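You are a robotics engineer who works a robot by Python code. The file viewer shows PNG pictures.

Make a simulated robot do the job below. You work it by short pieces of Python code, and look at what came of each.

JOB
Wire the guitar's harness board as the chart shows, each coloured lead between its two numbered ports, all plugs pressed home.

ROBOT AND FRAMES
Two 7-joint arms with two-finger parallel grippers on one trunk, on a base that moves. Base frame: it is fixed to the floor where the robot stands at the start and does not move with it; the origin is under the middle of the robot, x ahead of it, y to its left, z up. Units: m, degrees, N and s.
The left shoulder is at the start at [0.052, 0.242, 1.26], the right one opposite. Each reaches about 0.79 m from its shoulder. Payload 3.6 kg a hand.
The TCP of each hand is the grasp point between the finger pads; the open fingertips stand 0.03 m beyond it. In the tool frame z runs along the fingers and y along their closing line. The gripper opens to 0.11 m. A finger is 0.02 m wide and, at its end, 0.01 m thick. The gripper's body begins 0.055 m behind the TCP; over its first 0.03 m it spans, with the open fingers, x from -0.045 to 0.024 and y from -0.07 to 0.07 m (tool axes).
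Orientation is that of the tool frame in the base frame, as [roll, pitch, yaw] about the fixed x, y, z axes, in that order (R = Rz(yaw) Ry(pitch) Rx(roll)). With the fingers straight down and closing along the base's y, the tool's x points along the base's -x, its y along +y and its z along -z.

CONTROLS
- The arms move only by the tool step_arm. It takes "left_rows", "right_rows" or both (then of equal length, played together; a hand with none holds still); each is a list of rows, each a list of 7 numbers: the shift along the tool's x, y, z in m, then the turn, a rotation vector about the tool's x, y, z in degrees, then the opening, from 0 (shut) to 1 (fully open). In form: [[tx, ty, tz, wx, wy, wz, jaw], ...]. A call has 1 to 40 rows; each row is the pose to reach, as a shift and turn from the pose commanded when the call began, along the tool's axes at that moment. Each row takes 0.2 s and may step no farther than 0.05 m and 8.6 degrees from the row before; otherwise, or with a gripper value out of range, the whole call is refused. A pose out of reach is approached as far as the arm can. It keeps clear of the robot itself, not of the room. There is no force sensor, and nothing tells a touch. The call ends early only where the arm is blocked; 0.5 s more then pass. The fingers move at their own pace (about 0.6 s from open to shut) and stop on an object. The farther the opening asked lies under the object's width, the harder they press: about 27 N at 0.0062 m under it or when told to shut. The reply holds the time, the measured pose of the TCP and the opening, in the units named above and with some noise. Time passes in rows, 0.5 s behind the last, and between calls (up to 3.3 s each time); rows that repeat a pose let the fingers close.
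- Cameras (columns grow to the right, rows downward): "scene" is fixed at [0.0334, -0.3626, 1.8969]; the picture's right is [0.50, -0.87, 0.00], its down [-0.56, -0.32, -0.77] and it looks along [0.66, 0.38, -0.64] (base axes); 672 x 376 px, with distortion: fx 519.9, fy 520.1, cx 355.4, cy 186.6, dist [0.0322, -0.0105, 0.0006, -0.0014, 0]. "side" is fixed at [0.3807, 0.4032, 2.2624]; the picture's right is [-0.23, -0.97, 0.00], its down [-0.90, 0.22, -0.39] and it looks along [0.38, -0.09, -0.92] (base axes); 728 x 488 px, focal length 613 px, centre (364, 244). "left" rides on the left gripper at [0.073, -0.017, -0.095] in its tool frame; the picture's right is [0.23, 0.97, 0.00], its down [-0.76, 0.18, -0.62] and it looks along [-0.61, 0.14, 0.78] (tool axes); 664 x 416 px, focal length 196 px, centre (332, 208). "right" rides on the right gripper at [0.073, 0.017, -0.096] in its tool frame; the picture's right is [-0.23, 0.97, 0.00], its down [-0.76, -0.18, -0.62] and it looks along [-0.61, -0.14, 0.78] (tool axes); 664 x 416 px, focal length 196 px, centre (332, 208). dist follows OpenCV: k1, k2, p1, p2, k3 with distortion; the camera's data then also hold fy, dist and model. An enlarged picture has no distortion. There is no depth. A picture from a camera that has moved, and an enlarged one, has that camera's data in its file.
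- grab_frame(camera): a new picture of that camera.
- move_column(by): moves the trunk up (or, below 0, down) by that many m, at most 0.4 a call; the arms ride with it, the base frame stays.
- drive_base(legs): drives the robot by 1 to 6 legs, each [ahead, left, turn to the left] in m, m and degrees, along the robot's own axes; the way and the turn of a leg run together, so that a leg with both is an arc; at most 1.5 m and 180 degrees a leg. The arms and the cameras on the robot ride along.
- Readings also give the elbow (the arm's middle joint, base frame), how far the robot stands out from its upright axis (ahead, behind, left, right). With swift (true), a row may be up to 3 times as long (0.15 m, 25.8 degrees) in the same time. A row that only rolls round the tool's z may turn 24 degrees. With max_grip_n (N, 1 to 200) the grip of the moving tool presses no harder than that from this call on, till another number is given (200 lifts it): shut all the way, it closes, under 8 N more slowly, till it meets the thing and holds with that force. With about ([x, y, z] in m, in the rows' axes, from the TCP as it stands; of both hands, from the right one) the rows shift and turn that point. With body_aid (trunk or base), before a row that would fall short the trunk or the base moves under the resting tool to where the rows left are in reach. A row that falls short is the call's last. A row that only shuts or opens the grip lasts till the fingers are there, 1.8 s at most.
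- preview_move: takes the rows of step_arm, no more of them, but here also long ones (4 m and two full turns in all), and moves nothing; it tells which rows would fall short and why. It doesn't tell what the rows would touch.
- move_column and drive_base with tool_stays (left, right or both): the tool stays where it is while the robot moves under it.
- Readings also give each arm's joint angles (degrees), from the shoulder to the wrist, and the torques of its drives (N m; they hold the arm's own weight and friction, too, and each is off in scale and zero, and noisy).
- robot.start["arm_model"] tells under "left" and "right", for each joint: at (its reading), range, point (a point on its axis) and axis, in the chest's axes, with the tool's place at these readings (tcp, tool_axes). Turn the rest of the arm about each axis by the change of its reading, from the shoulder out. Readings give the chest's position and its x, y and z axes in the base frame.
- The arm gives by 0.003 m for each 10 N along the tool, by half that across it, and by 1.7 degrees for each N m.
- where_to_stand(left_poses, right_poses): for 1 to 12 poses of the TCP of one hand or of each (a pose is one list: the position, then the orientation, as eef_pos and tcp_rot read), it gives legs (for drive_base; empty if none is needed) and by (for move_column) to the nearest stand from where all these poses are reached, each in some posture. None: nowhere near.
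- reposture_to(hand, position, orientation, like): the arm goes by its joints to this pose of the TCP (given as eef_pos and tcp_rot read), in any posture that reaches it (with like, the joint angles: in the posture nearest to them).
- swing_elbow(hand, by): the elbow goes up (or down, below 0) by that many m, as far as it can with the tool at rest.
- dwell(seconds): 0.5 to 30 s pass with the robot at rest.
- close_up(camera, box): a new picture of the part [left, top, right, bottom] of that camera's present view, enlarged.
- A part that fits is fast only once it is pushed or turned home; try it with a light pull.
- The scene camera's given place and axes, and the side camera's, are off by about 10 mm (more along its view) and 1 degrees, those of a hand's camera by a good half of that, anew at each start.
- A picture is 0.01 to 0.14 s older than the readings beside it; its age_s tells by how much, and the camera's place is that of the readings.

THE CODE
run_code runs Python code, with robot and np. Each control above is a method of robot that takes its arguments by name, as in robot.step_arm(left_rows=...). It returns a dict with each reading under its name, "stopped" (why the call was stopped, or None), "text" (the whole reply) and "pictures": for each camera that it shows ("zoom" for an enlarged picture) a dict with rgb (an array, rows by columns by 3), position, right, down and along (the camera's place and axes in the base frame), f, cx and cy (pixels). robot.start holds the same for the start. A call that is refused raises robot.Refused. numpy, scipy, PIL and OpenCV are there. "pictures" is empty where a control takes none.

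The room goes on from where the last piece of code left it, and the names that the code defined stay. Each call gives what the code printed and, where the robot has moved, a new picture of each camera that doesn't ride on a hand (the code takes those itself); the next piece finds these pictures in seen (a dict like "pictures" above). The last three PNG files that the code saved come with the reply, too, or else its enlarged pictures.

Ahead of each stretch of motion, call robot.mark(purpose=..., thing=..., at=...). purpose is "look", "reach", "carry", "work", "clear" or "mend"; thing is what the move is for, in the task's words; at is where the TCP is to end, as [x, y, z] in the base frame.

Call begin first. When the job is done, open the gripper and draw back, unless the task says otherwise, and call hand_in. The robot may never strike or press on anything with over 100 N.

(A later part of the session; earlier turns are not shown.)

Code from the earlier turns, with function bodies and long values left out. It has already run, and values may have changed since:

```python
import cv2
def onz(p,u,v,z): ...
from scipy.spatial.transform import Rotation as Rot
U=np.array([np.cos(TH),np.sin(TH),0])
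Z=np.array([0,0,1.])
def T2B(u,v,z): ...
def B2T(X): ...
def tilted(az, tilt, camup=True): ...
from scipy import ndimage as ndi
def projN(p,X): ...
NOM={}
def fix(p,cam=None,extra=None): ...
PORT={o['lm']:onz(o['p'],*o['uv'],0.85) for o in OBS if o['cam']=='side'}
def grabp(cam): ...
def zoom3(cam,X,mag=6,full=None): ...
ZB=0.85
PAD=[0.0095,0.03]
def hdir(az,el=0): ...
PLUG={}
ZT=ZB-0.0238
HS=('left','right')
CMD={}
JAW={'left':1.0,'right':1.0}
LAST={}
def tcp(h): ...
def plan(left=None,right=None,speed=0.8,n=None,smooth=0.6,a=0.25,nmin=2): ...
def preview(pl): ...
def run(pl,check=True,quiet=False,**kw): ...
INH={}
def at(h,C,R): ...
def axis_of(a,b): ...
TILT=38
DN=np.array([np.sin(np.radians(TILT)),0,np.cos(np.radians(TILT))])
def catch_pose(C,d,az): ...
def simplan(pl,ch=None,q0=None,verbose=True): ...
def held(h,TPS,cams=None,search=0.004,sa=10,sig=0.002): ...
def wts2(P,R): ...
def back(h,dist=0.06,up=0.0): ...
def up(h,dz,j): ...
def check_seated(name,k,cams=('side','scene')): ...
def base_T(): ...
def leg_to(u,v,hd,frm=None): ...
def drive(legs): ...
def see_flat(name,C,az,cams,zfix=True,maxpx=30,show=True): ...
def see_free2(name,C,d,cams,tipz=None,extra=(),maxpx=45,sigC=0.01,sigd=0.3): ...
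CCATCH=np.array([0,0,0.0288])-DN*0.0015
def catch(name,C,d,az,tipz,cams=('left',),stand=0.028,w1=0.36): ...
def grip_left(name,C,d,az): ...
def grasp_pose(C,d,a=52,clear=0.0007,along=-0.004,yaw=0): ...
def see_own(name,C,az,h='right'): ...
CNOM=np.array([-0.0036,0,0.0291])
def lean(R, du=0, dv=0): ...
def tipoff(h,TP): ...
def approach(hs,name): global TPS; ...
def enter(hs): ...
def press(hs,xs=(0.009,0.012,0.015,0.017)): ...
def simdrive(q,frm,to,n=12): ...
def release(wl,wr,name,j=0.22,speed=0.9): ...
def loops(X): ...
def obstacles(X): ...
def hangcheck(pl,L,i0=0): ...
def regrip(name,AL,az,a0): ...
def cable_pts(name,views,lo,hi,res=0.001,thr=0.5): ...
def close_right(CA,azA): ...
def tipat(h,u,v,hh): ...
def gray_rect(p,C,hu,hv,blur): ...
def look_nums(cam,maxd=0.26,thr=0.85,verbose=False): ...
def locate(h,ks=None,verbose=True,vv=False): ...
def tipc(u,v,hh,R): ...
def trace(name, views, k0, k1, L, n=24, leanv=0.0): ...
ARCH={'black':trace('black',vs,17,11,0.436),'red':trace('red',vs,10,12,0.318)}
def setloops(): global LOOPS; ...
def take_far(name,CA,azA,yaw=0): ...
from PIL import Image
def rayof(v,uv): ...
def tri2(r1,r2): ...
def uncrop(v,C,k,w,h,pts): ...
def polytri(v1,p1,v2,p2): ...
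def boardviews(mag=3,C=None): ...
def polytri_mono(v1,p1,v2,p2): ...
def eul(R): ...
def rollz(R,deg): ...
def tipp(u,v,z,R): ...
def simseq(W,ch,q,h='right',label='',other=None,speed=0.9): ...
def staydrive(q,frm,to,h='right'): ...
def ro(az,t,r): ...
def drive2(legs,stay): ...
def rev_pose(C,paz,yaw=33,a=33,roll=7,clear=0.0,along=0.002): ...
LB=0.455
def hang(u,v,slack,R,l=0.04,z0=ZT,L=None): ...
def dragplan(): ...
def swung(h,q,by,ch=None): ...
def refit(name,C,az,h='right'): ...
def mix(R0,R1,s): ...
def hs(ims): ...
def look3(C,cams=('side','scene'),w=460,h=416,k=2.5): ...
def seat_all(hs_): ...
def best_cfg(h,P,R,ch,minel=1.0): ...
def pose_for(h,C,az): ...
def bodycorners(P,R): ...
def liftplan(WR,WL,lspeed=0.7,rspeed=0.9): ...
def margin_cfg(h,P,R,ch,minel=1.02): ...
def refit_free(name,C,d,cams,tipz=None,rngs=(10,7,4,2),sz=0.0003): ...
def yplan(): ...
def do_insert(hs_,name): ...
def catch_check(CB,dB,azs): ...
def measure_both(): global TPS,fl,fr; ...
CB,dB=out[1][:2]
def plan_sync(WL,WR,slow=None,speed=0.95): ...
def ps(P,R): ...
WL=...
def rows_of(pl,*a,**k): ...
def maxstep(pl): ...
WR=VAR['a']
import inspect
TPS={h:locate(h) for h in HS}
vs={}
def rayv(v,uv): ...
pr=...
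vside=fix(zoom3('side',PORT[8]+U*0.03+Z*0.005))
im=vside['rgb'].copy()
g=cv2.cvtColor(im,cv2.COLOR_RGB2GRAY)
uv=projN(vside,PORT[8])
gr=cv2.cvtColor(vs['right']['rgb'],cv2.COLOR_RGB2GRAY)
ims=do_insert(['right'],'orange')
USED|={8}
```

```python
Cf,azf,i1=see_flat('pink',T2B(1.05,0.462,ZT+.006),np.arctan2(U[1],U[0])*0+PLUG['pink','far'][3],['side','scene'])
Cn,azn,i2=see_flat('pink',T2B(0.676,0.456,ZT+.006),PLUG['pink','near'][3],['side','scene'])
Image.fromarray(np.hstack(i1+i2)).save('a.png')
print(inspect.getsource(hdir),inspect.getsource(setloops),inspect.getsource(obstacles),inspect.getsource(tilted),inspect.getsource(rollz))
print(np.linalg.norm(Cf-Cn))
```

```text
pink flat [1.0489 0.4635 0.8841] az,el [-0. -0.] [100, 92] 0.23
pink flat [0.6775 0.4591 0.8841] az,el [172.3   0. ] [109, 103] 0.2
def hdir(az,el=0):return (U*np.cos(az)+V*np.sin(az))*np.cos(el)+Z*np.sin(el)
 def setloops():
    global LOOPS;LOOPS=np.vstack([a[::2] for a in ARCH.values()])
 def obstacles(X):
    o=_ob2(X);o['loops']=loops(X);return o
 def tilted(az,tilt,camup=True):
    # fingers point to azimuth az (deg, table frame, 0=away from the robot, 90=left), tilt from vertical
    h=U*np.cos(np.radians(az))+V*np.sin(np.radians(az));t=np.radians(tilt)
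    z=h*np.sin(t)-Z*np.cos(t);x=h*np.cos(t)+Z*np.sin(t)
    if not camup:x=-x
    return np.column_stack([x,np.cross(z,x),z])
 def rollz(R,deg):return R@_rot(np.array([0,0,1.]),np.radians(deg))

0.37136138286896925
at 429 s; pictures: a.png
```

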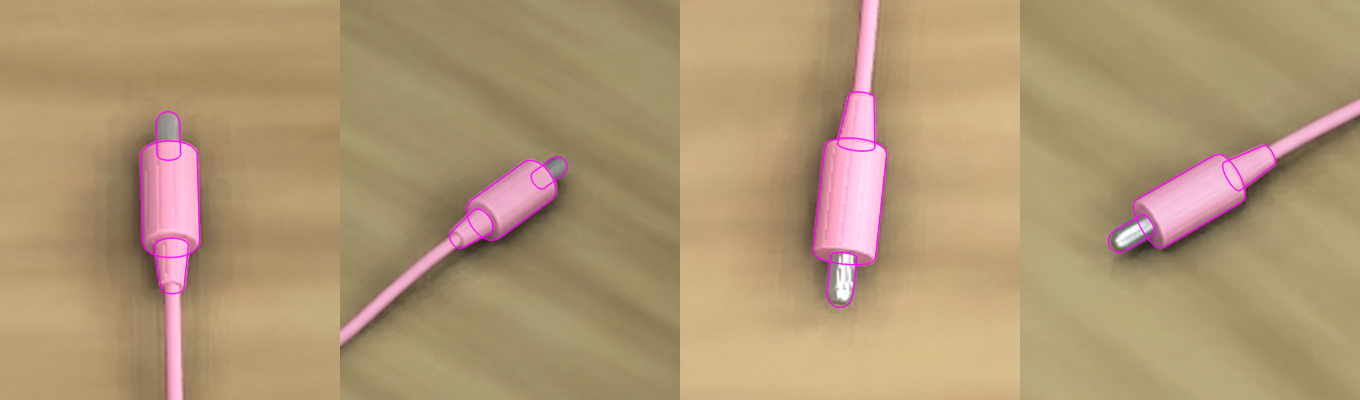

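```python
Pg,Rg=grasp_pose(Cf,hdir(azf))
print(B2T(Pg))
b0=back('right',0.045)
wr=[(b0[0],b0[1],0.19),(T2B(0.585,0.93,1.07),tilted(22,42,False),0.19),(T2B(0.63,0.80,1.125),tilted(45,50,False),0.2),(T2B(0.82,0.58,1.09),rollz(tilted(30,54),75),0.24),(Pg+Z*0.07-U*0.03,Rg,0.26),(Pg+Z*0.028,Rg,0.26)]
j0=JAW['right'];JAW['right']=0.19
pl=plan(right=wr,speed=0.9);JAW['right']=j0
print(len(pl['right']),preview(pl))
simplan(pl)
for p in pl['right']:print(np.round(B2T(p[0]),3),np.round(B2T(p[0]+p[1]@NOM['right'][0]),3))
print({k:np.round(v[::6],3).tolist() for k,v in ARCH.items()})
```

```text
[1.0282 0.4635 0.9042]
38 every row is in reach
rows 38 {'r-poster': (0.091, 'body', 33), 'r-loops': (-0.018, 'finger', 2), 'arms': (0.088, 'finger', 'body', 0)}
   right [  91   37  -86   39   79  -37 -148] err 0.0002 margin (10, 4) elbow [0.59 0.44 1.09]
[0.63  0.974 0.941] [0.514 0.962 0.972]
[0.628 0.974 0.944] [0.512 0.962 0.975]
[0.624 0.972 0.95 ] [0.507 0.96  0.982]
[0.617 0.969 0.961] [0.5   0.957 0.993]
[0.608 0.964 0.979] [0.492 0.95  1.009]
[0.6   0.956 1.003] [0.483 0.939 1.032]
[0.593 0.943 1.034] [0.476 0.921 1.06 ]
[0.591 0.923 1.064] [0.475 0.892 1.086]
[0.599 0.891 1.086] [0.486 0.848 1.103]
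[0.612 0.853 1.103] [0.505 0.797 1.115]
[0.625 0.817 1.117] [0.525 0.749 1.125]
[0.64  0.79  1.122] [0.546 0.713 1.128]
[0.655 0.772 1.12 ] [0.566 0.689 1.126]
[0.669 0.754 1.118] [0.587 0.666 1.125]
[0.684 0.737 1.115] [0.608 0.643 1.124]
[0.699 0.72  1.112] [0.629 0.622 1.125]
[0.714 0.703 1.109] [0.65  0.601 1.126]
[0.729 0.685 1.107] [0.671 0.581 1.127]
[0.744 0.668 1.104] [0.692 0.561 1.13 ]
[0.759 0.651 1.101] [0.712 0.543 1.133]
[0.774 0.633 1.099] [0.732 0.526 1.136]
[0.789 0.616 1.096] [0.752 0.509 1.14 ]
[0.804 0.599 1.093] [0.771 0.493 1.144]
[0.82  0.582 1.088] [0.791 0.48  1.146]
[0.84  0.567 1.077] [0.814 0.47  1.145]
[0.862 0.552 1.063] [0.837 0.464 1.142]
[0.884 0.538 1.048] [0.86  0.459 1.137]
[0.906 0.524 1.034] [0.882 0.455 1.131]
[0.928 0.509 1.02 ] [0.904 0.452 1.124]
[0.95  0.495 1.006] [0.924 0.45  1.115]
[0.969 0.482 0.993] [0.942 0.448 1.106]
[0.987 0.472 0.98 ] [0.958 0.447 1.095]
[1.002 0.467 0.966] [0.972 0.447 1.082]
[1.013 0.465 0.952] [0.983 0.447 1.068]
[1.021 0.464 0.942] [0.99  0.447 1.058]
[1.025 0.464 0.936] [0.995 0.446 1.052]
[1.027 0.463 0.933] [0.997 0.446 1.05 ]
[1.028 0.463 0.932] [0.998 0.446 1.049]
{'black': [[0.811, 0.855, 0.934], [0.797, 0.904, 0.949], [0.742, 0.962, 0.919], [0.676, 0.982, 0.908], [0.632, 0.966, 0.94], [0.611, 0.916, 0.97], [0.592, 0.847, 0.948]], 'red': [[0.651, 0.908, 0.934], [0.656, 0.9, 1.029], [0.666, 0.877, 1.062], [0.675, 0.848, 1.066], [0.676, 0.822, 1.038], [0.669, 0.806, 0.999], [0.662, 0.801, 0.967]], 'purple': [[0.587, 0.794, 0.934], [0.572, 0.747, 1.007], [0.597, 0.697, 1.011], [0.658, 0.687, 0.997], [0.719, 0.706, 0.994], [0.767, 0.736, 0.998], [0.81, 0.768, 0.974]], 'blue': [[0.775, 0.945, 0.95], [0.875, 0.91, 0.93], [0.865, 0.78, 0.935]], 'yellow': [[0.773, 1.027, 0.934], [0.789, 1.031, 1.004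], [0.808, 1.02, 1.03], [0.816, 0.996, 1.034], [0.815, 0.977, 1.016], [0.801, 0.973, 0.986], [0.779, 0.978, 0.955]], 'green': [[0.651, 0.944, 0.934], [0.63, 0.903, 0.979], [0.611, 0.832, 0.968], [0.623, 0.769, 0.964], [0.67, 0.731, 0.977], [0.741, 0.722, 0.995], [0.808, 0.735, 0.98]]}
at 429 s; pictures: scene, side
```

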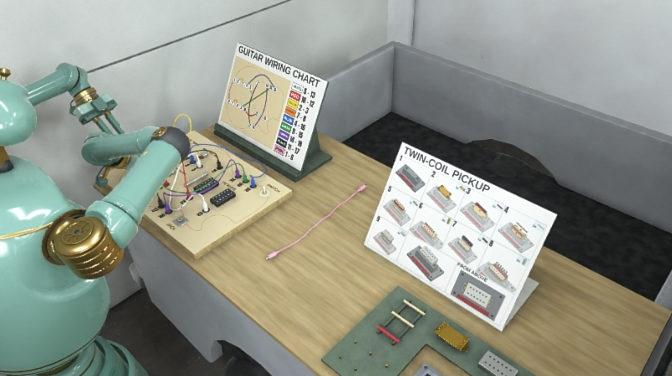

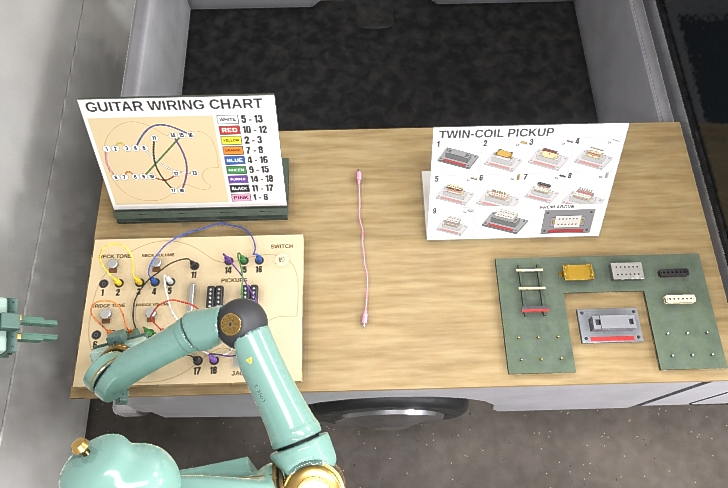

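```python
t=preview({'right':pl['right']+[(Pg,Rg,0.22)]});print(t)
if 'would' not in t:
    JAW['right']=0.19;old=CMD['right'];CMD['right']=(old[0]-Z*0.001,old[1])
    pl=plan(right=wr,speed=0.9);pl['right']=[(*CMD['right'],0.19)]*2+pl['right'];CMD['right']=old
    robot.mark(purpose='reach',thing='pink lead: far plug (after letting go of orange plug 8)',at=list(Pg))
    r=run(pl)
    CA,azA,im=see_own('pink',Cf,azf)
    ims=check_seated('orange',7)+check_seated('orange',8)
    Image.fromarray(im).save('a.png');Image.fromarray(np.hstack(ims)).save('b.png')
    BV=boardviews(3.2,T2B(0.72,0.88,0.96));Image.fromarray(hs([BV[0]['rgb'],BV[1]['rgb']])).save('c.png')
```

```text
every row is in reach
right [1.0283 0.4641 0.9291] (np.float64(0.5), np.float64(51.8)) w 0.0286 dev [ 0.1  0.7 -3.1] mm 0.65 deg q [  90   37  -85   39   78  -37 -149] el [0.59 0.43 1.09]
pink lying [1.0494 0.463  0.8841] shift [ 0.6 -0.5  0. ] az -0.2 grow 0.15 [104] 0.22
orange 7 proud mm -0.24 lean [-0.2  2.7] [69, 76] 0.35
orange 8 proud mm -0.03 lean [-1.2  0.4] [69, 73] 0.18
at 437 s; pictures: scene, side, a.png, b.png, c.png
```

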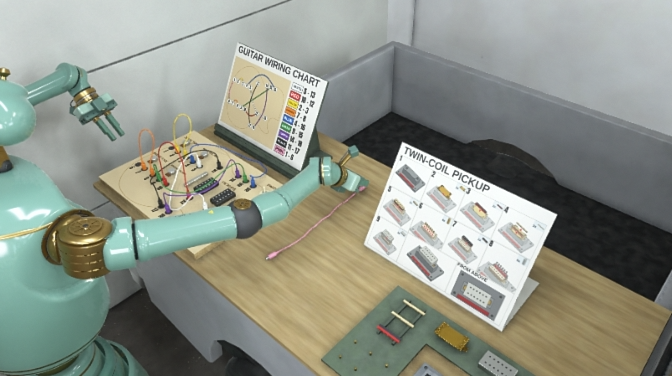

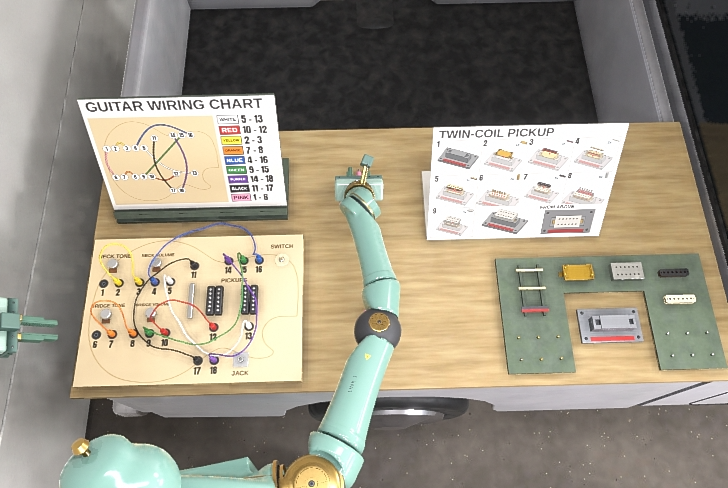

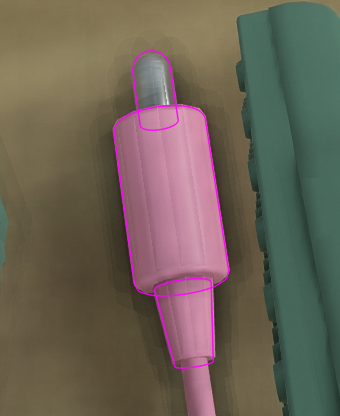

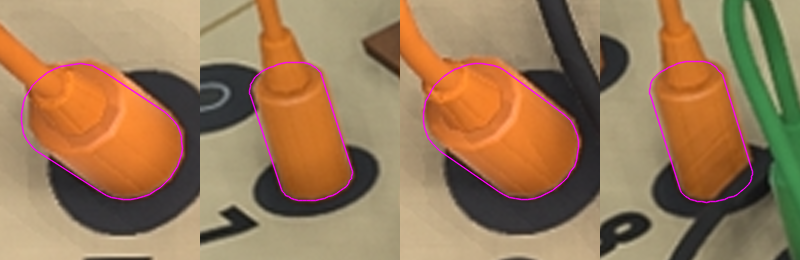

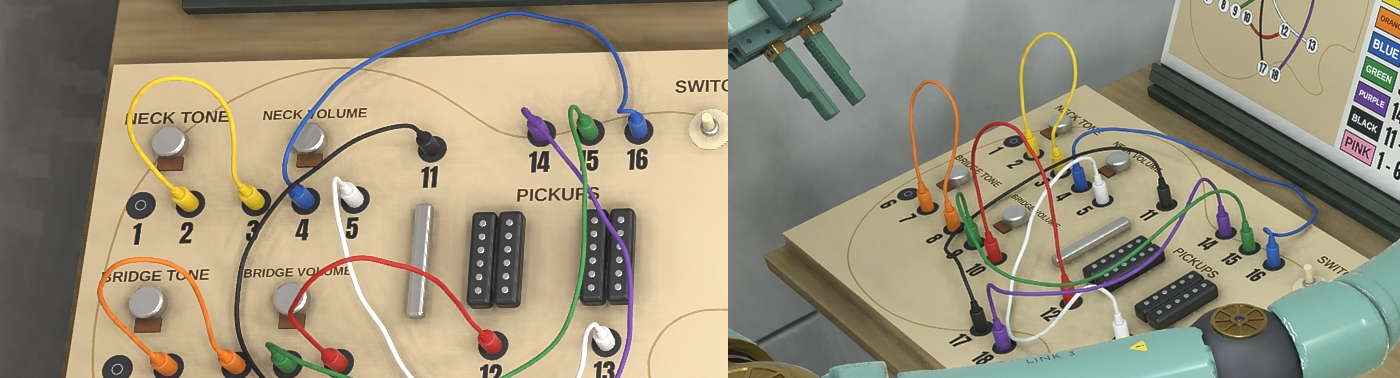

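```python
for i in range(3):
    P,R=tcp('right');print(np.round(B2T(P-CMD['right'][0])*1000,2),np.round(np.degrees(Rot.from_matrix(CMD['right'][1].T@R).as_rotvec()),2))
BV=boardviews(3.2,T2B(0.72,0.95,0.97))
for L in(0.22,0.24,0.26):o=trace('orange',BV,7,8,L)
```

```text
[ 0.11  0.66 -3.08] [ 0.41 -0.25  0.44]
[ 0.11  0.66 -3.08] [ 0.41 -0.25  0.44]
[ 0.11  0.66 -3.08] [ 0.41 -0.25  0.44]
orange cost 145 [[0.655, 1.028, 0.968], [0.669, 1.029, 1.013], [0.683, 1.023, 1.032], [0.691, 1.009, 1.03], [0.693, 0.994, 1.016], [0.684, 0.983, 0.996], [0.667, 0.979, 0.971], [0.652, 0.979, 0.94]]
orange cost 33 [[0.655, 1.028, 0.97], [0.669, 1.029, 1.013], [0.682, 1.022, 1.033], [0.69, 1.009, 1.033], [0.692, 0.994, 1.019], [0.684, 0.983, 0.997], [0.668, 0.978, 0.972], [0.652, 0.979, 0.941]]
orange cost 8 [[0.655, 1.029, 0.966], [0.669, 1.029, 1.014], [0.679, 1.019, 1.038], [0.686, 1.001, 1.042], [0.687, 0.983, 1.033], [0.681, 0.974, 1.013], [0.667, 0.974, 0.981], [0.652, 0.979, 0.941]]
at 437 s; pictures: 3148_zoom.png, 3150_zoom.png
```

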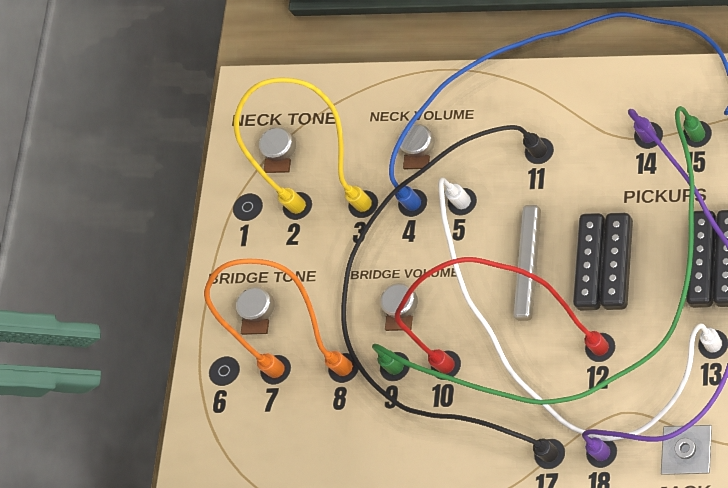

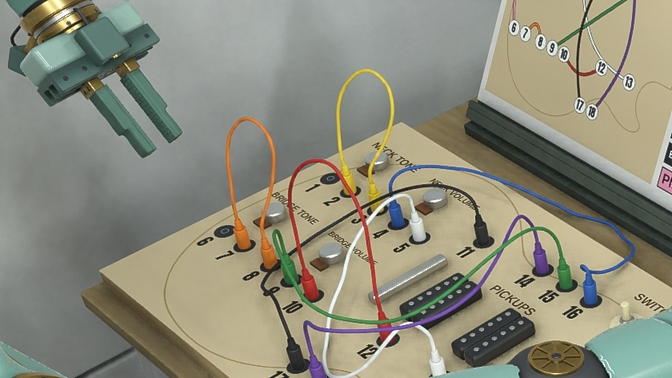

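```python
ARCH['orange']=o
ARCH['black']=np.array([[0.811,0.855,0.934],[0.81,0.88,0.95],[0.79,0.92,0.945],[0.76,0.955,0.925],[0.70,0.985,0.905],[0.652,0.967,0.908],[0.62,0.935,0.925],[0.60,0.88,0.95],[0.59,0.83,0.94]]).repeat(2,0)
setloops()
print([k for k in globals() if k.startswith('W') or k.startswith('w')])
print(LB,CCATCH,CNOM,DN,TILT)
for w in WR:print('R',np.round(B2T(w[0]),3),w[2:] )
for w in WL:print('L',np.round(B2T(w[0]),3),w[2:] )
print(np.round(B2T(CB),4),np.round(B2T(dB),3))
import os;print([f for f in os.listdir('.') if not f.endswith('.png')])
```

```text
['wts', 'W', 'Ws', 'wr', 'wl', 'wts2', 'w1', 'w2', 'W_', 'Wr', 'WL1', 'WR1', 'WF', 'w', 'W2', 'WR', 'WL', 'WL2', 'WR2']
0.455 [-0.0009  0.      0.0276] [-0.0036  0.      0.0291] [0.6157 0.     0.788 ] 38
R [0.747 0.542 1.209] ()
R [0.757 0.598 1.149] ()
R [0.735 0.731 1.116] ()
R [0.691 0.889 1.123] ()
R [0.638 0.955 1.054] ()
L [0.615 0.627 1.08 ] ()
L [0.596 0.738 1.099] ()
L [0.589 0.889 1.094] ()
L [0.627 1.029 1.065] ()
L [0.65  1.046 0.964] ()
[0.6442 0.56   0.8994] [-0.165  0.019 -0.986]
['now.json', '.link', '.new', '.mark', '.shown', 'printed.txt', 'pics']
at 437 s; pictures: none, as the robot has not moved
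```

```python
LP=0.332
saveR=CMD['right'];saveI=INH['right'];saveJ=JAW['right']
Pg,Rg=grasp_pose(CA,hdir(azA),clear=0.0003)
def mk_lift():
    WR=[(CMD['right'][0]+Z*0.05-U*0.008,CMD['right'][1]),at('right',T2B(0.985,0.472,1.055),tilted(3,52)),at('right',T2B(0.88,0.50,1.168),tilted(12,51)),at('right',T2B(0.775,0.553,1.218),tilted(22,50)),(*hang(0.634,0.583,0.001,tilted(30,50),l=0.027,L=LP),None,2.0)]
    WL=[(T2B(0.60,1.02,1.12),tilted(-72,40,False),0.22),(T2B(0.575,0.80,1.125),tilted(-64,40,False),0.24),(T2B(0.585,0.645,1.045),tilted(-60,40,False),0.26)]
    return WR,WL
CMD['right']=(Pg,Rg);INH['right']=(CNOM.copy(),DN.copy());JAW['right']=0
WR,WL=mk_lift();pl=liftplan(WR,WL)
q,b=simplan(pl);hangcheck(pl,0.36)
for a,b in zip(pl['left'],pl['right']):
    c=b[0]+b[1]@CNOM;print(np.round(B2T(a[0]),3),np.round(B2T(c),3),round(np.linalg.norm(c-Cn),3))
Cc=T2B(0.645,0.56,0.8994)
CMD['right']=saveR;INH['right']=saveI;JAW['right']=saveJ
for az in(-52,-56,-60):
    Pc,Rc=catch_pose(Cc,-Z,az)
    p2={'left':pl['left']+[(Pc,Rc,0.26)],'right':pl['right']+[pl['right'][-1]]}
    print(az,preview(p2));simplan({k:v[-1:] for k,v in p2.items()},q0=q)
```

```text
rows 21 {'l-wall': (0.052, 'upper', 3), 'l-loops': (0.023, 'finger', 17), 'r arm-table': (0.08, 'wrist', 0), 'r-poster': (0.09, 'body', 3)}
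   right [ 135   68  -75  123  125  -98 -109] err 0.0002 margin (21, 4) elbow [0.47 0.3  1.22]
   left [104  -3 -83 105  90 -77  64] err 0.0001 margin (18, 5) elbow [0.54 1.04 1.16]
   plug distance [0.77 0.77 0.76 0.74 0.71 0.68 0.64 0.6  0.55 0.5  0.45 0.4  0.34 0.3
 0.27 0.25 0.23 0.23 0.23 0.23 0.23]
lead to right arm [1.   1.   1.   1.   1.   1.   1.   1.   1.   1.   0.4  0.36 0.35 0.34
 0.33 0.32 0.31 0.31 0.3  0.3  0.3 ]
[0.635 1.129 1.011] [1.049 0.463 0.885] 0.372
[0.633 1.124 1.016] [1.047 0.463 0.894] 0.37
[0.629 1.112 1.028] [1.043 0.463 0.914] 0.367
[0.624 1.094 1.046] [1.034 0.464 0.945] 0.362
[0.616 1.071 1.069] [1.019 0.467 0.982] 0.355
[0.609 1.047 1.092] [1.001 0.47  1.02 ] 0.351
[0.602 1.02  1.11 ] [0.979 0.474 1.057] 0.348
[0.597 0.988 1.119] [0.953 0.481 1.09 ] 0.344
[0.593 0.954 1.121] [0.924 0.488 1.121] 0.343
[0.589 0.92  1.122] [0.895 0.497 1.15 ] 0.346
[0.585 0.885 1.123] [0.862 0.51  1.175] 0.348
[0.581 0.85  1.124] [0.827 0.527 1.193] 0.35
[0.578 0.816 1.122] [0.793 0.544 1.209] 0.355
[0.577 0.783 1.114] [0.767 0.559 1.218] 0.36
[0.578 0.752 1.1  ] [0.747 0.572 1.223] 0.364
[0.58  0.72  1.084] [0.729 0.584 1.226] 0.368
[0.582 0.691 1.069] [0.712 0.595 1.229] 0.372
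[0.584 0.668 1.057] [0.699 0.604 1.232] 0.377
[0.584 0.653 1.049] [0.69  0.61  1.233] 0.38
[0.585 0.646 1.046] [0.687 0.612 1.234] 0.382
[0.585 0.645 1.045] [0.686 0.613 1.234] 0.382
-52 every row is in reach
rows 1 {'l-loops': (0.009, 'wrist', 0)}
   left [ 91 -18 -94  79  74 -68  62] err 0.0 margin (5, 2) elbow [0.52 0.95 1.09]
   right [ 135   68  -75  123  125  -98 -109] err 0.0 margin (21, 4) elbow [0.47 0.3  1.22]
   plug distance [0.34]
-56 every row is in reach
rows 1 {'l-loops': (0.004, 'wrist', 0)}
   left [ 90 -17 -92  79  76 -67  55] err 0.0 margin (6, 2) elbow [0.52 0.96 1.08]
   right [ 135   68  -75  123  125  -98 -109] err 0.0 margin (21, 4) elbow [0.47 0.3  1.22]
   plug distance [0.34]
-60 every row is in reach
rows 1 {'l-loops': (0.001, 'wrist', 0)}
   left [ 89 -17 -91  78  78 -66  48] err 0.0 margin (6, 2) elbow [0.52 0.96 1.08]
   right [ 135   68  -75  123  125  -98 -109] err 0.0 margin (21, 4) elbow [0.47 0.3  1.22]
   plug distance [0.34]
at 437 s; pictures: scene, side
```

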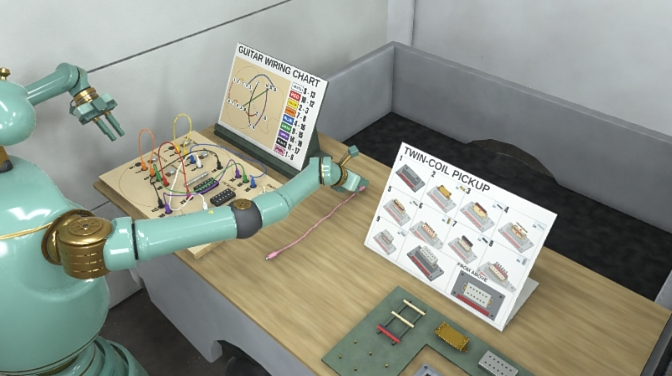

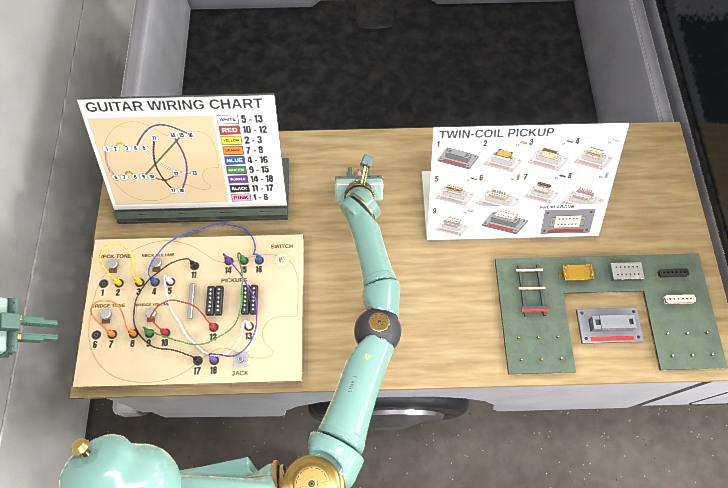

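```python
robot.mark(purpose='reach',thing='pink lead: far plug',at=list(Pg))
r=take_far('pink',CA,azA)
print(LAST['right_width'])
if 0.0095<LAST['right_width']<0.012:
    WR,WL=mk_lift();pl=liftplan(WR,WL)
    robot.mark(purpose='carry',thing='pink lead: lift by its far plug so that the near plug stands up',at=list(WR[-1][0]))
    r=run(pl)
    Image.fromarray(np.hstack([grabp('left')['rgb'],grabp('right')['rgb']])).save('c.png')
    BV=boardviews(3.2,T2B(0.66,0.56,0.93));Image.fromarray(hs([BV[0]['rgb'],BV[1]['rgb']])).save('b.png')
```

```text
right [1.0275 0.4618 0.904 ] (np.float64(-0.2), np.float64(52.4)) w 0.0104 dev [-1.2 -1.3  0.2] mm 0.40 deg q [  87   36  -84   36   77  -33 -151] el [0.59 0.44 1.08]
0.0104
right [0.6675 0.6054 1.2524] (np.float64(29.7), np.float64(49.8)) w 0.0103 dev [-1.1  2.5 -3. ] mm 0.36 deg q [ 133   68  -74  124  125  -99 -108] el [0.47 0.3  1.22]
left [0.5845 0.6458 1.0447] (np.float64(-60.0), np.float64(40.0)) w 0.0273 dev [-0.5  0.8 -0.3] mm 0.25 deg q [104  -2 -83 105  90 -76  64] el [0.53 1.04 1.16]
at 444 s; pictures: scene, side, c.png, b.png
```

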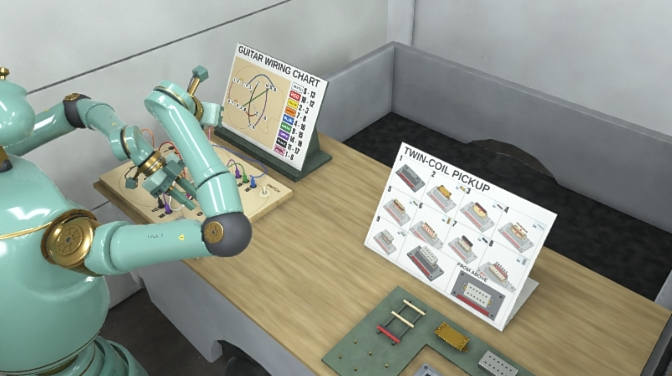

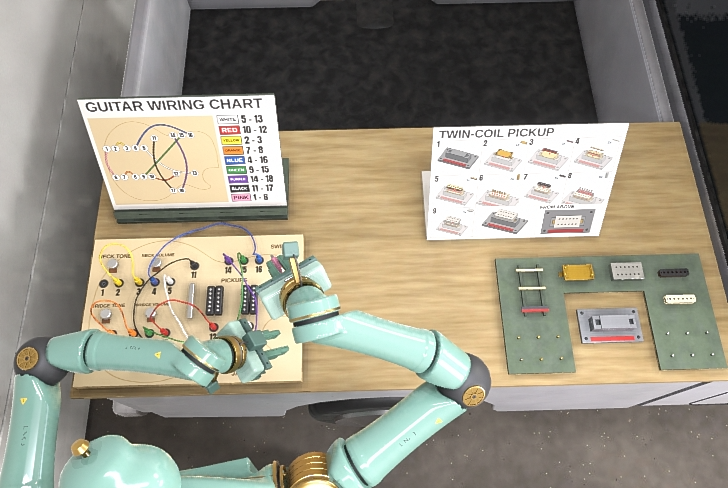

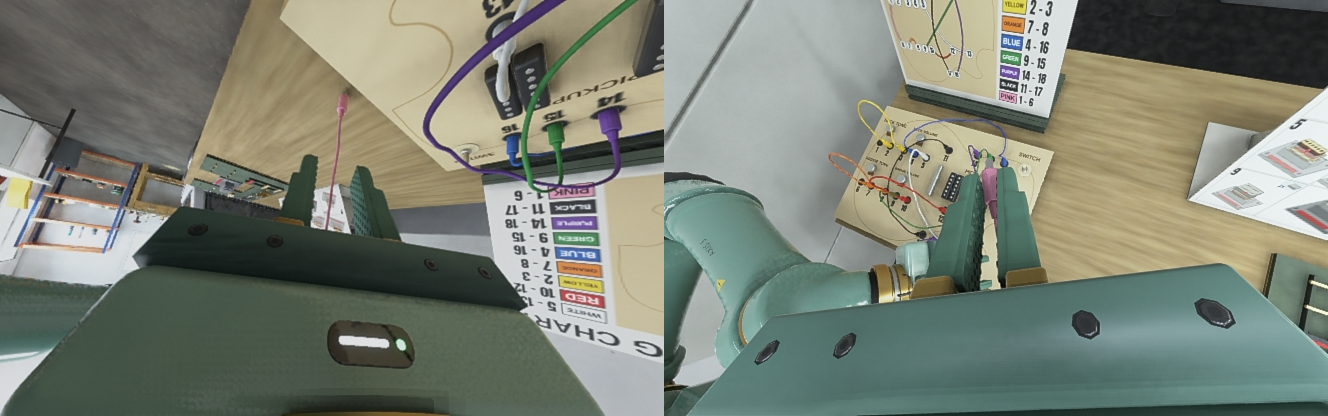

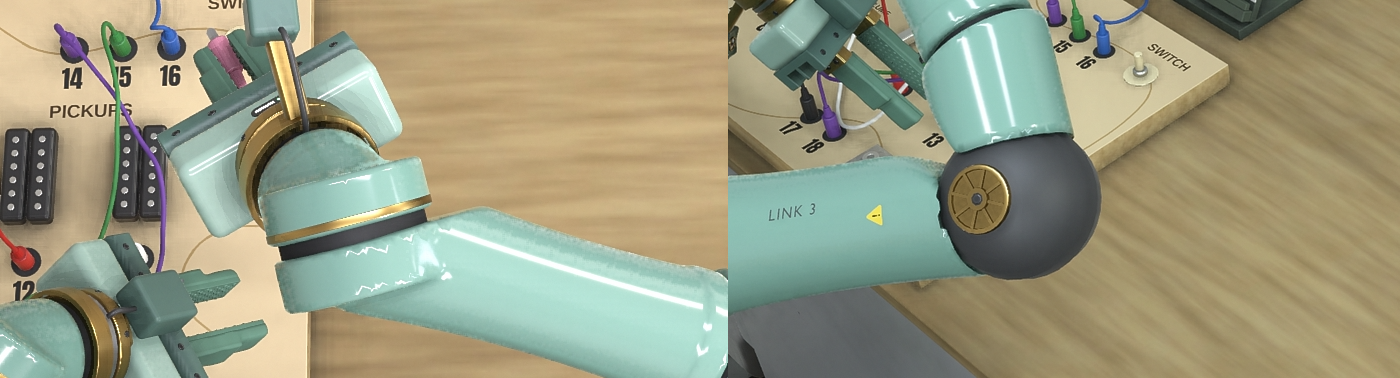

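```python
p=grabp('left');v=fix(p)
C0=onz(v,343,104,ZT+0.021);print(np.round(B2T(C0),4))
CB,dB,ims=refit_free('pink',C0,-Z,['left'],tipz=ZT)
CB2,dB2,ims2=refit_free('pink',CB,dB,['left'],tipz=ZT,rngs=(5,3,2))
z=zoom3('left',CB+Z*0.03,2.5)
Image.fromarray(hs([ims[0],ims2[0],z['rgb']])).save('a.png')
print(np.round(B2T(v['position']),3))
for c in('side','scene'):
    vv=fix(grabp(c));print(c,projN(vv,CB))
```

```text
[0.6382 0.5686 0.8991]
   refit [0.6387 0.5679 0.8989] lean [ 3.  -2.1] [89] 0.28 tip h -0.0001
   refit [0.6388 0.5679 0.8989] lean [ 3.  -2.1] [88] 0.29 tip h -0.0002
[0.51  0.738 1.079]
side [316.9049 334.8051]
scene [233.9482 239.8966]
at 444 s; pictures: a.png
```

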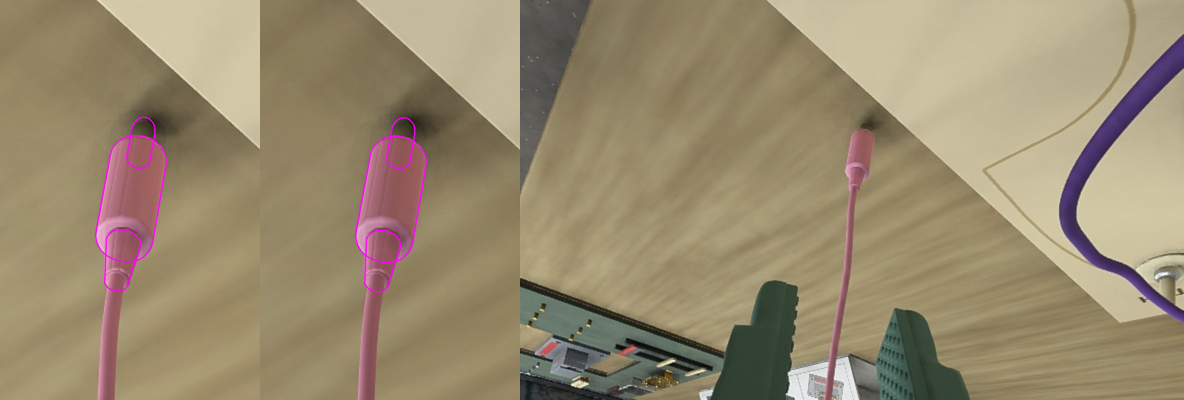

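```python
CB,dB=CB2,dB2
C3,d3,_=refit_free('pink',CB,dB,['left'],tipz=None,rngs=(5,3,2))
catch_check(CB,dB,(-52,-56,-60))
az=-56
Pc,Rc=catch_pose(CB,dB,az)
Pm=Pc-Rc[:,2]*0.035
print(np.round(B2T(Pm),3))
CMD['left']=tcp('left')
pl=plan(left=[(Pc-Rc[:,2]*0.09,Rc,0.26),(Pm,Rc,0.26)],speed=0.7)
simplan(pl)
for p in pl['left']:print(np.round(B2T(p[0]),3),np.round(B2T(p[0]+p[1]@NOM['left'][0]),3))
print(preview(pl))
```

```text
refit [0.6398 0.5665 0.8974] lean [ 2.1 -0.9] [90] 0.17 tip h 0.8764
-52 [[0.616, 0.559, 0.012], [0.653, 0.588, 0.013], [0.624, 0.547, 0.025]] cam above board [0.54  0.665 0.04 ] body 0.041
rows 5 {'l arm-board': (0.094, 'wrist', 4), 'l-loops': (-0.004, 'body', 2)}
   left [ 90 -15 -95  85  67 -68  67] err 0.0 margin (8, 2) elbow [0.52 0.97 1.08]
-56 [[0.615, 0.561, 0.012], [0.655, 0.587, 0.013], [0.623, 0.548, 0.025]] cam above board [0.547 0.671 0.04 ] body 0.041
rows 5 {'l arm-board': (0.095, 'wrist', 4), 'l-loops': (-0.005, 'wrist', 4)}
   left [ 89 -14 -94  85  69 -65  60] err 0.0 margin (9, 2) elbow [0.52 0.97 1.08]
-60 [[0.615, 0.562, 0.012], [0.656, 0.586, 0.014], [0.622, 0.549, 0.025]] cam above board [0.555 0.677 0.04 ] body 0.041
rows 5 {'l arm-board': (0.095, 'wrist', 4), 'l-loops': (-0.01, 'wrist', 4)}
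   left [ 88 -13 -93  84  71 -63  53] err 0.0 margin (10, 2) elbow [0.52 0.98 1.07]
[0.614 0.602 0.945]
rows 5 {'l-loops': (-0.012, 'body', 3)}
   left [ 93 -11 -92  93  71 -69  65] err 0.0 margin (12, 2) elbow [0.53 0.99 1.09]
[0.586 0.643 1.033] [0.512 0.735 1.058]
[0.591 0.635 1.004] [0.513 0.725 1.028]
[0.599 0.624 0.978] [0.519 0.712 1.001]
[0.61  0.609 0.954] [0.529 0.696 0.977]
[0.614 0.602 0.945] [0.534 0.69  0.968]
every row is in reach
at 444 s; pictures: scene, side, 3179_zoom.png
```

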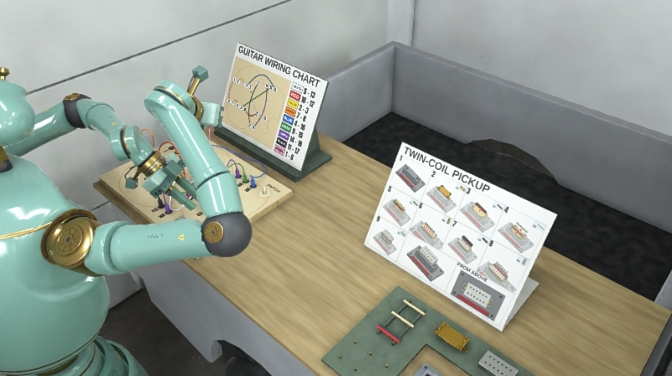

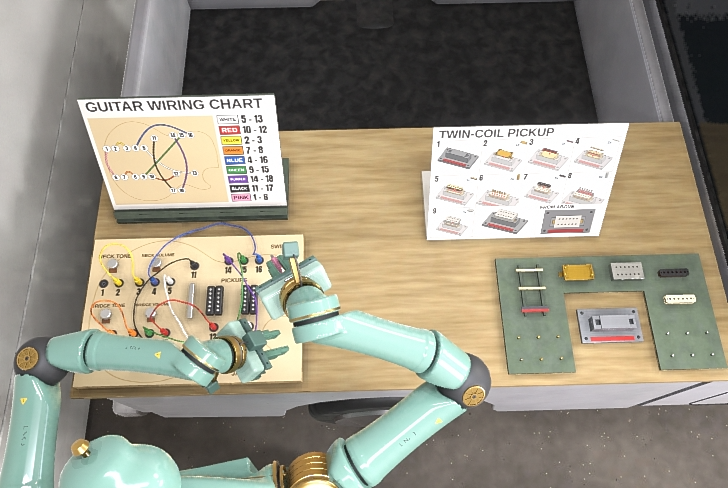

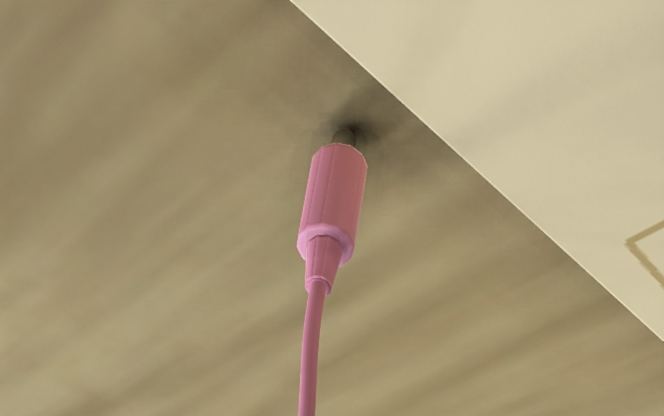

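```python
def finger_board(P,R,j):
    hw=j*0.055;pts=[]
    for z in np.arange(PAD[1],-0.05,-0.002):
        th=0.010 if z>0.012 else 0.016
        for x in(-0.01,0.01):
            for s in(-1,1):
                for y in(hw,hw+th):pts.append(B2T(P+R@np.array([x,s*y,z])))
    pts=np.array(pts);dv=np.maximum(0.598-pts[:,1],0);dz=pts[:,2]-ZB
    return np.where(dz>0,np.hypot(dv,np.maximum(dz,0)),np.where(dv>0,dv,dz)).min()
for az in(-36,-42,-48,-52,-56):
    Pc,Rc=catch_pose(CB,dB,az)
    print(az,'finger-board',round(finger_board(Pc,Rc,0.22),4),round(finger_board(Pc,Rc,0.26),4))
    pl=plan(left=[(Pc-Rc[:,2]*0.09,Rc,0.22),(Pc,Rc,0.22)],speed=0.4)
    simplan(pl);print('    ',preview(pl))
```

```text
-36 finger-board 0.0018 0.0006
rows 16 {'l arm-board': (0.095, 'wrist', 15), 'l-loops': (0.011, 'body', 10)}
   left [  95  -21 -100   84   67  -76   93] err 0.0001 margin (2, 2) elbow [0.52 0.94 1.1 ]
     every row is in reach
-42 finger-board 0.0019 0.0009
rows 14 {'l arm-board': (0.094, 'wrist', 13), 'l-loops': (0.002, 'body', 8)}
   left [ 93 -18 -98  85  66 -72  84] err 0.0001 margin (5, 2) elbow [0.52 0.95 1.1 ]
     every row is in reach
-48 finger-board 0.0023 0.0012
rows 11 {'l arm-board': (0.094, 'wrist', 10), 'l-loops': (-0.004, 'body', 6)}
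   left [ 91 -16 -96  85  66 -69  74] err 0.0 margin (7, 2) elbow [0.52 0.96 1.09]
     every row is in reach
-52 finger-board 0.0027 0.0016
rows 11 {'l arm-board': (0.094, 'wrist', 10), 'l-loops': (-0.008, 'body', 6)}
   left [ 90 -15 -95  85  67 -67  67] err 0.0002 margin (8, 2) elbow [0.53 0.97 1.08]
     every row is in reach
-56 finger-board 0.003 0.0021
rows 11 {'l arm-board': (0.095, 'wrist', 10), 'l-loops': (-0.012, 'body', 6)}
   left [ 89 -14 -94  85  69 -65  60] err 0.0002 margin (9, 2) elbow [0.53 0.97 1.08]
     every row is in reach
at 444 s; pictures: scene, side
```

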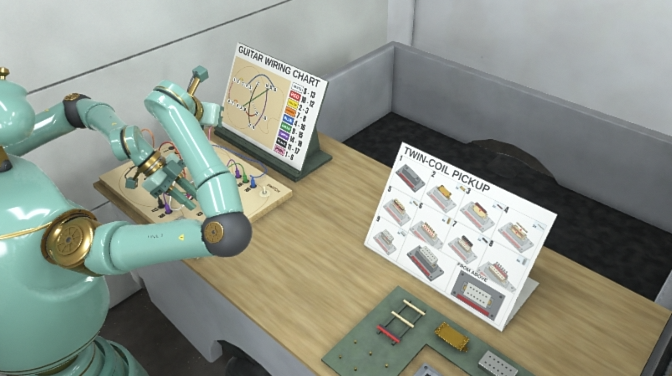

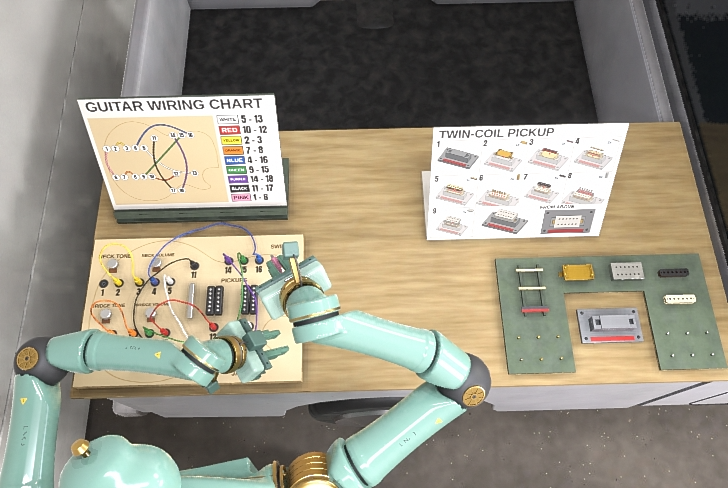

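```python
vz=fix(zoom3('left',CB2))
print([np.round(B2T(onz(vz,*p,ZB)),4) for p in((290,0),(664,340))])
az=-50
Pc,Rc=catch_pose(CB,-Z,az);print(finger_board(Pc,Rc,0.22))
pl=plan(left=[(Pc-Rc[:,2]*0.09,Rc,0.24),(Pc-Rc[:,2]*0.035,Rc,0.22)],speed=0.6)
robot.mark(purpose='reach',thing='pink lead: near plug',at=list(Pc))
r=run(pl)
CB3,dB3,ims=refit_free('pink',CB,dB,['left'],tipz=ZT)
C4,d4,ims2=refit_free('pink',CB3,dB3,['left'],tipz=None,rngs=(5,3,2))
Image.fromarray(hs([ims[0],ims2[0],grabp('left')['rgb']])).save('a.png')
```

```text
[array([0.5991, 0.5998, 0.902 ]), array([0.7142, 0.6   , 0.902 ])]
0.002984750454319102
left [0.6145 0.598  0.9481] (np.float64(-50.4), np.float64(37.9)) w 0.0246 dev [ 1.  -0.   0.4] mm 0.30 deg q [ 96 -14 -93  90  77 -73  72] el [0.53 0.98 1.11]
   refit [0.637  0.5701 0.8988] lean [ 6.  -5.5] [95] 0.33 tip h -0.0001
   refit [0.6372 0.57   0.8988] lean [ 6.  -5.6] [96] 0.24 tip h 0.8779
at 445 s; pictures: scene, side, a.png
```

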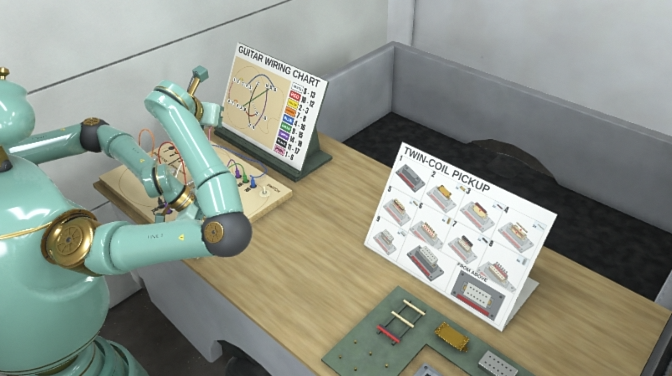

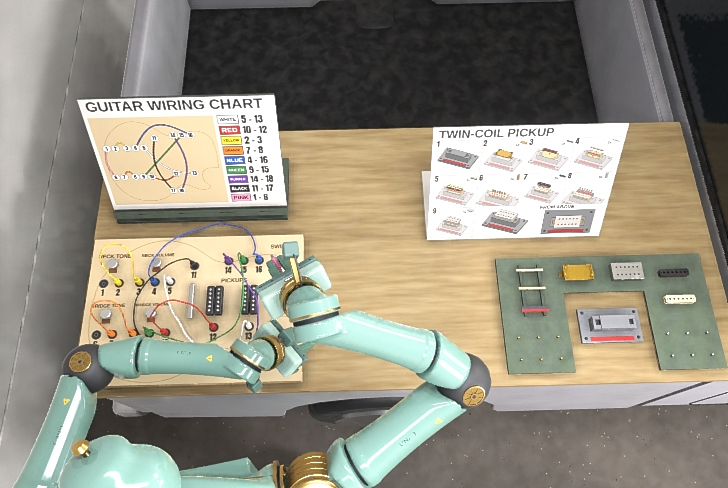

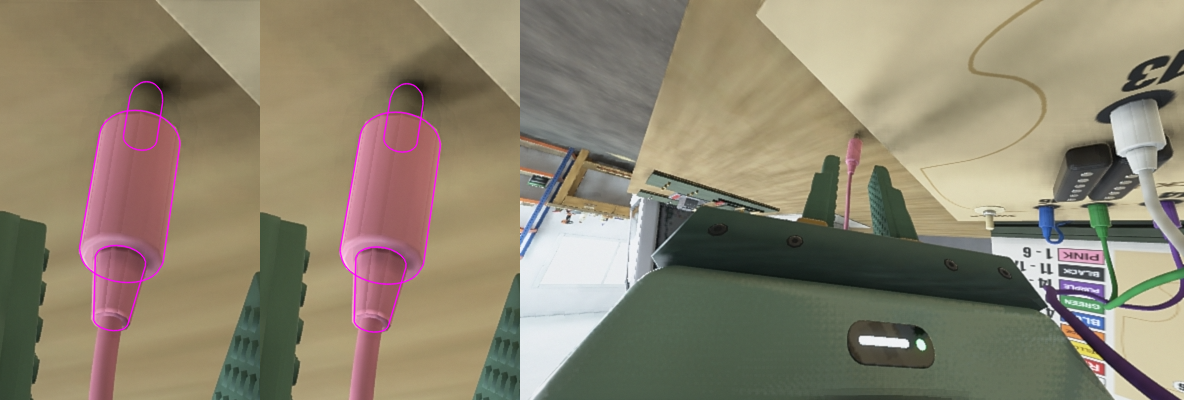

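```python
Cc=0.7*CB3+0.3*CB
for f in(0,0.25,0.5):
    d=axis_of(np.radians(4.5*f),np.radians(-4*f))
    Pc,Rc=catch_pose(Cc,d,-52);Pc=Pc-Rc[:,2]*0.001
    print(f,round(finger_board(Pc,Rc,0.20),4),round(finger_board(Pc,Rc,0.22),4),np.round(B2T(Pc+Rc@NOM['left'][0]),3),np.round(Rc.T@(CB3-Pc)*1000,1),round(np.degrees(np.arccos((Rc.T@dB3)[2])),1))
print(PAD)
```

```text
0 0.0024 0.0018 [0.541 0.665 0.951] [-0.3 -0.  28.1] 30.0
0.25 0.0022 0.0016 [0.54  0.666 0.947] [-0.3 -0.  28.1] 31.5
0.5 0.0021 0.0014 [0.539 0.667 0.944] [-0.3 -0.  28.1] 33.0
[np.float64(0.009428885240359723), np.float64(0.028812351558672858)]
at 445 s; pictures: none, as the robot has not moved
```

```python
d=axis_of(np.radians(1.5),np.radians(-1.3))
Pc,Rc=catch_pose(Cc,d,-52);Pc=Pc-Rc[:,2]*0.0015
CMD['left']=tcp('left')
pl=plan(left=[(Pc,Rc,0.20)],n=4);pl['left']+=[(Pc,Rc,0.0)];r=run(pl)
INH['left']=(Rc.T@(CB3-Pc)*[1,0,1],np.array([np.sin(np.radians(33)),0,np.cos(np.radians(33))]))
TPS={h:tcp(h) for h in HS}
fl,i1=held('left',TPS,cams=['left']);fr,i2=held('right',TPS,cams=['right','side','scene'])
Image.fromarray(np.vstack([np.hstack(i1),np.hstack(i2)])).save('a.png')
Image.fromarray(np.hstack([grabp('left')['rgb'],grabp('right')['rgb']])).save('c.png')
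```

```text
left [0.6226 0.5849 0.9224] (np.float64(-50.8), np.float64(40.2)) w 0.0109 dev [-2.9  0.3  1.8] mm 0.55 deg q [ 92 -16 -95  85  70 -68  68] el [0.53 0.97 1.09]
left held: own view [0.67 0.98] 32.8 all [0.67 0.98] 32.8 c [-0.1 -0.  29.8] ['left'] [63] rms 0.66 sd [0.14 0.58] 1.0
right held: own view [0.9  0.59] 36.1 all [1.18 1.29] 37.7 c [-3.3 -0.1 30.8] ['right', 'side'] [58, 48] rms 0.72 sd [0.12 0.34] 1.0
at 448 s; pictures: scene, side, a.png, c.png
```

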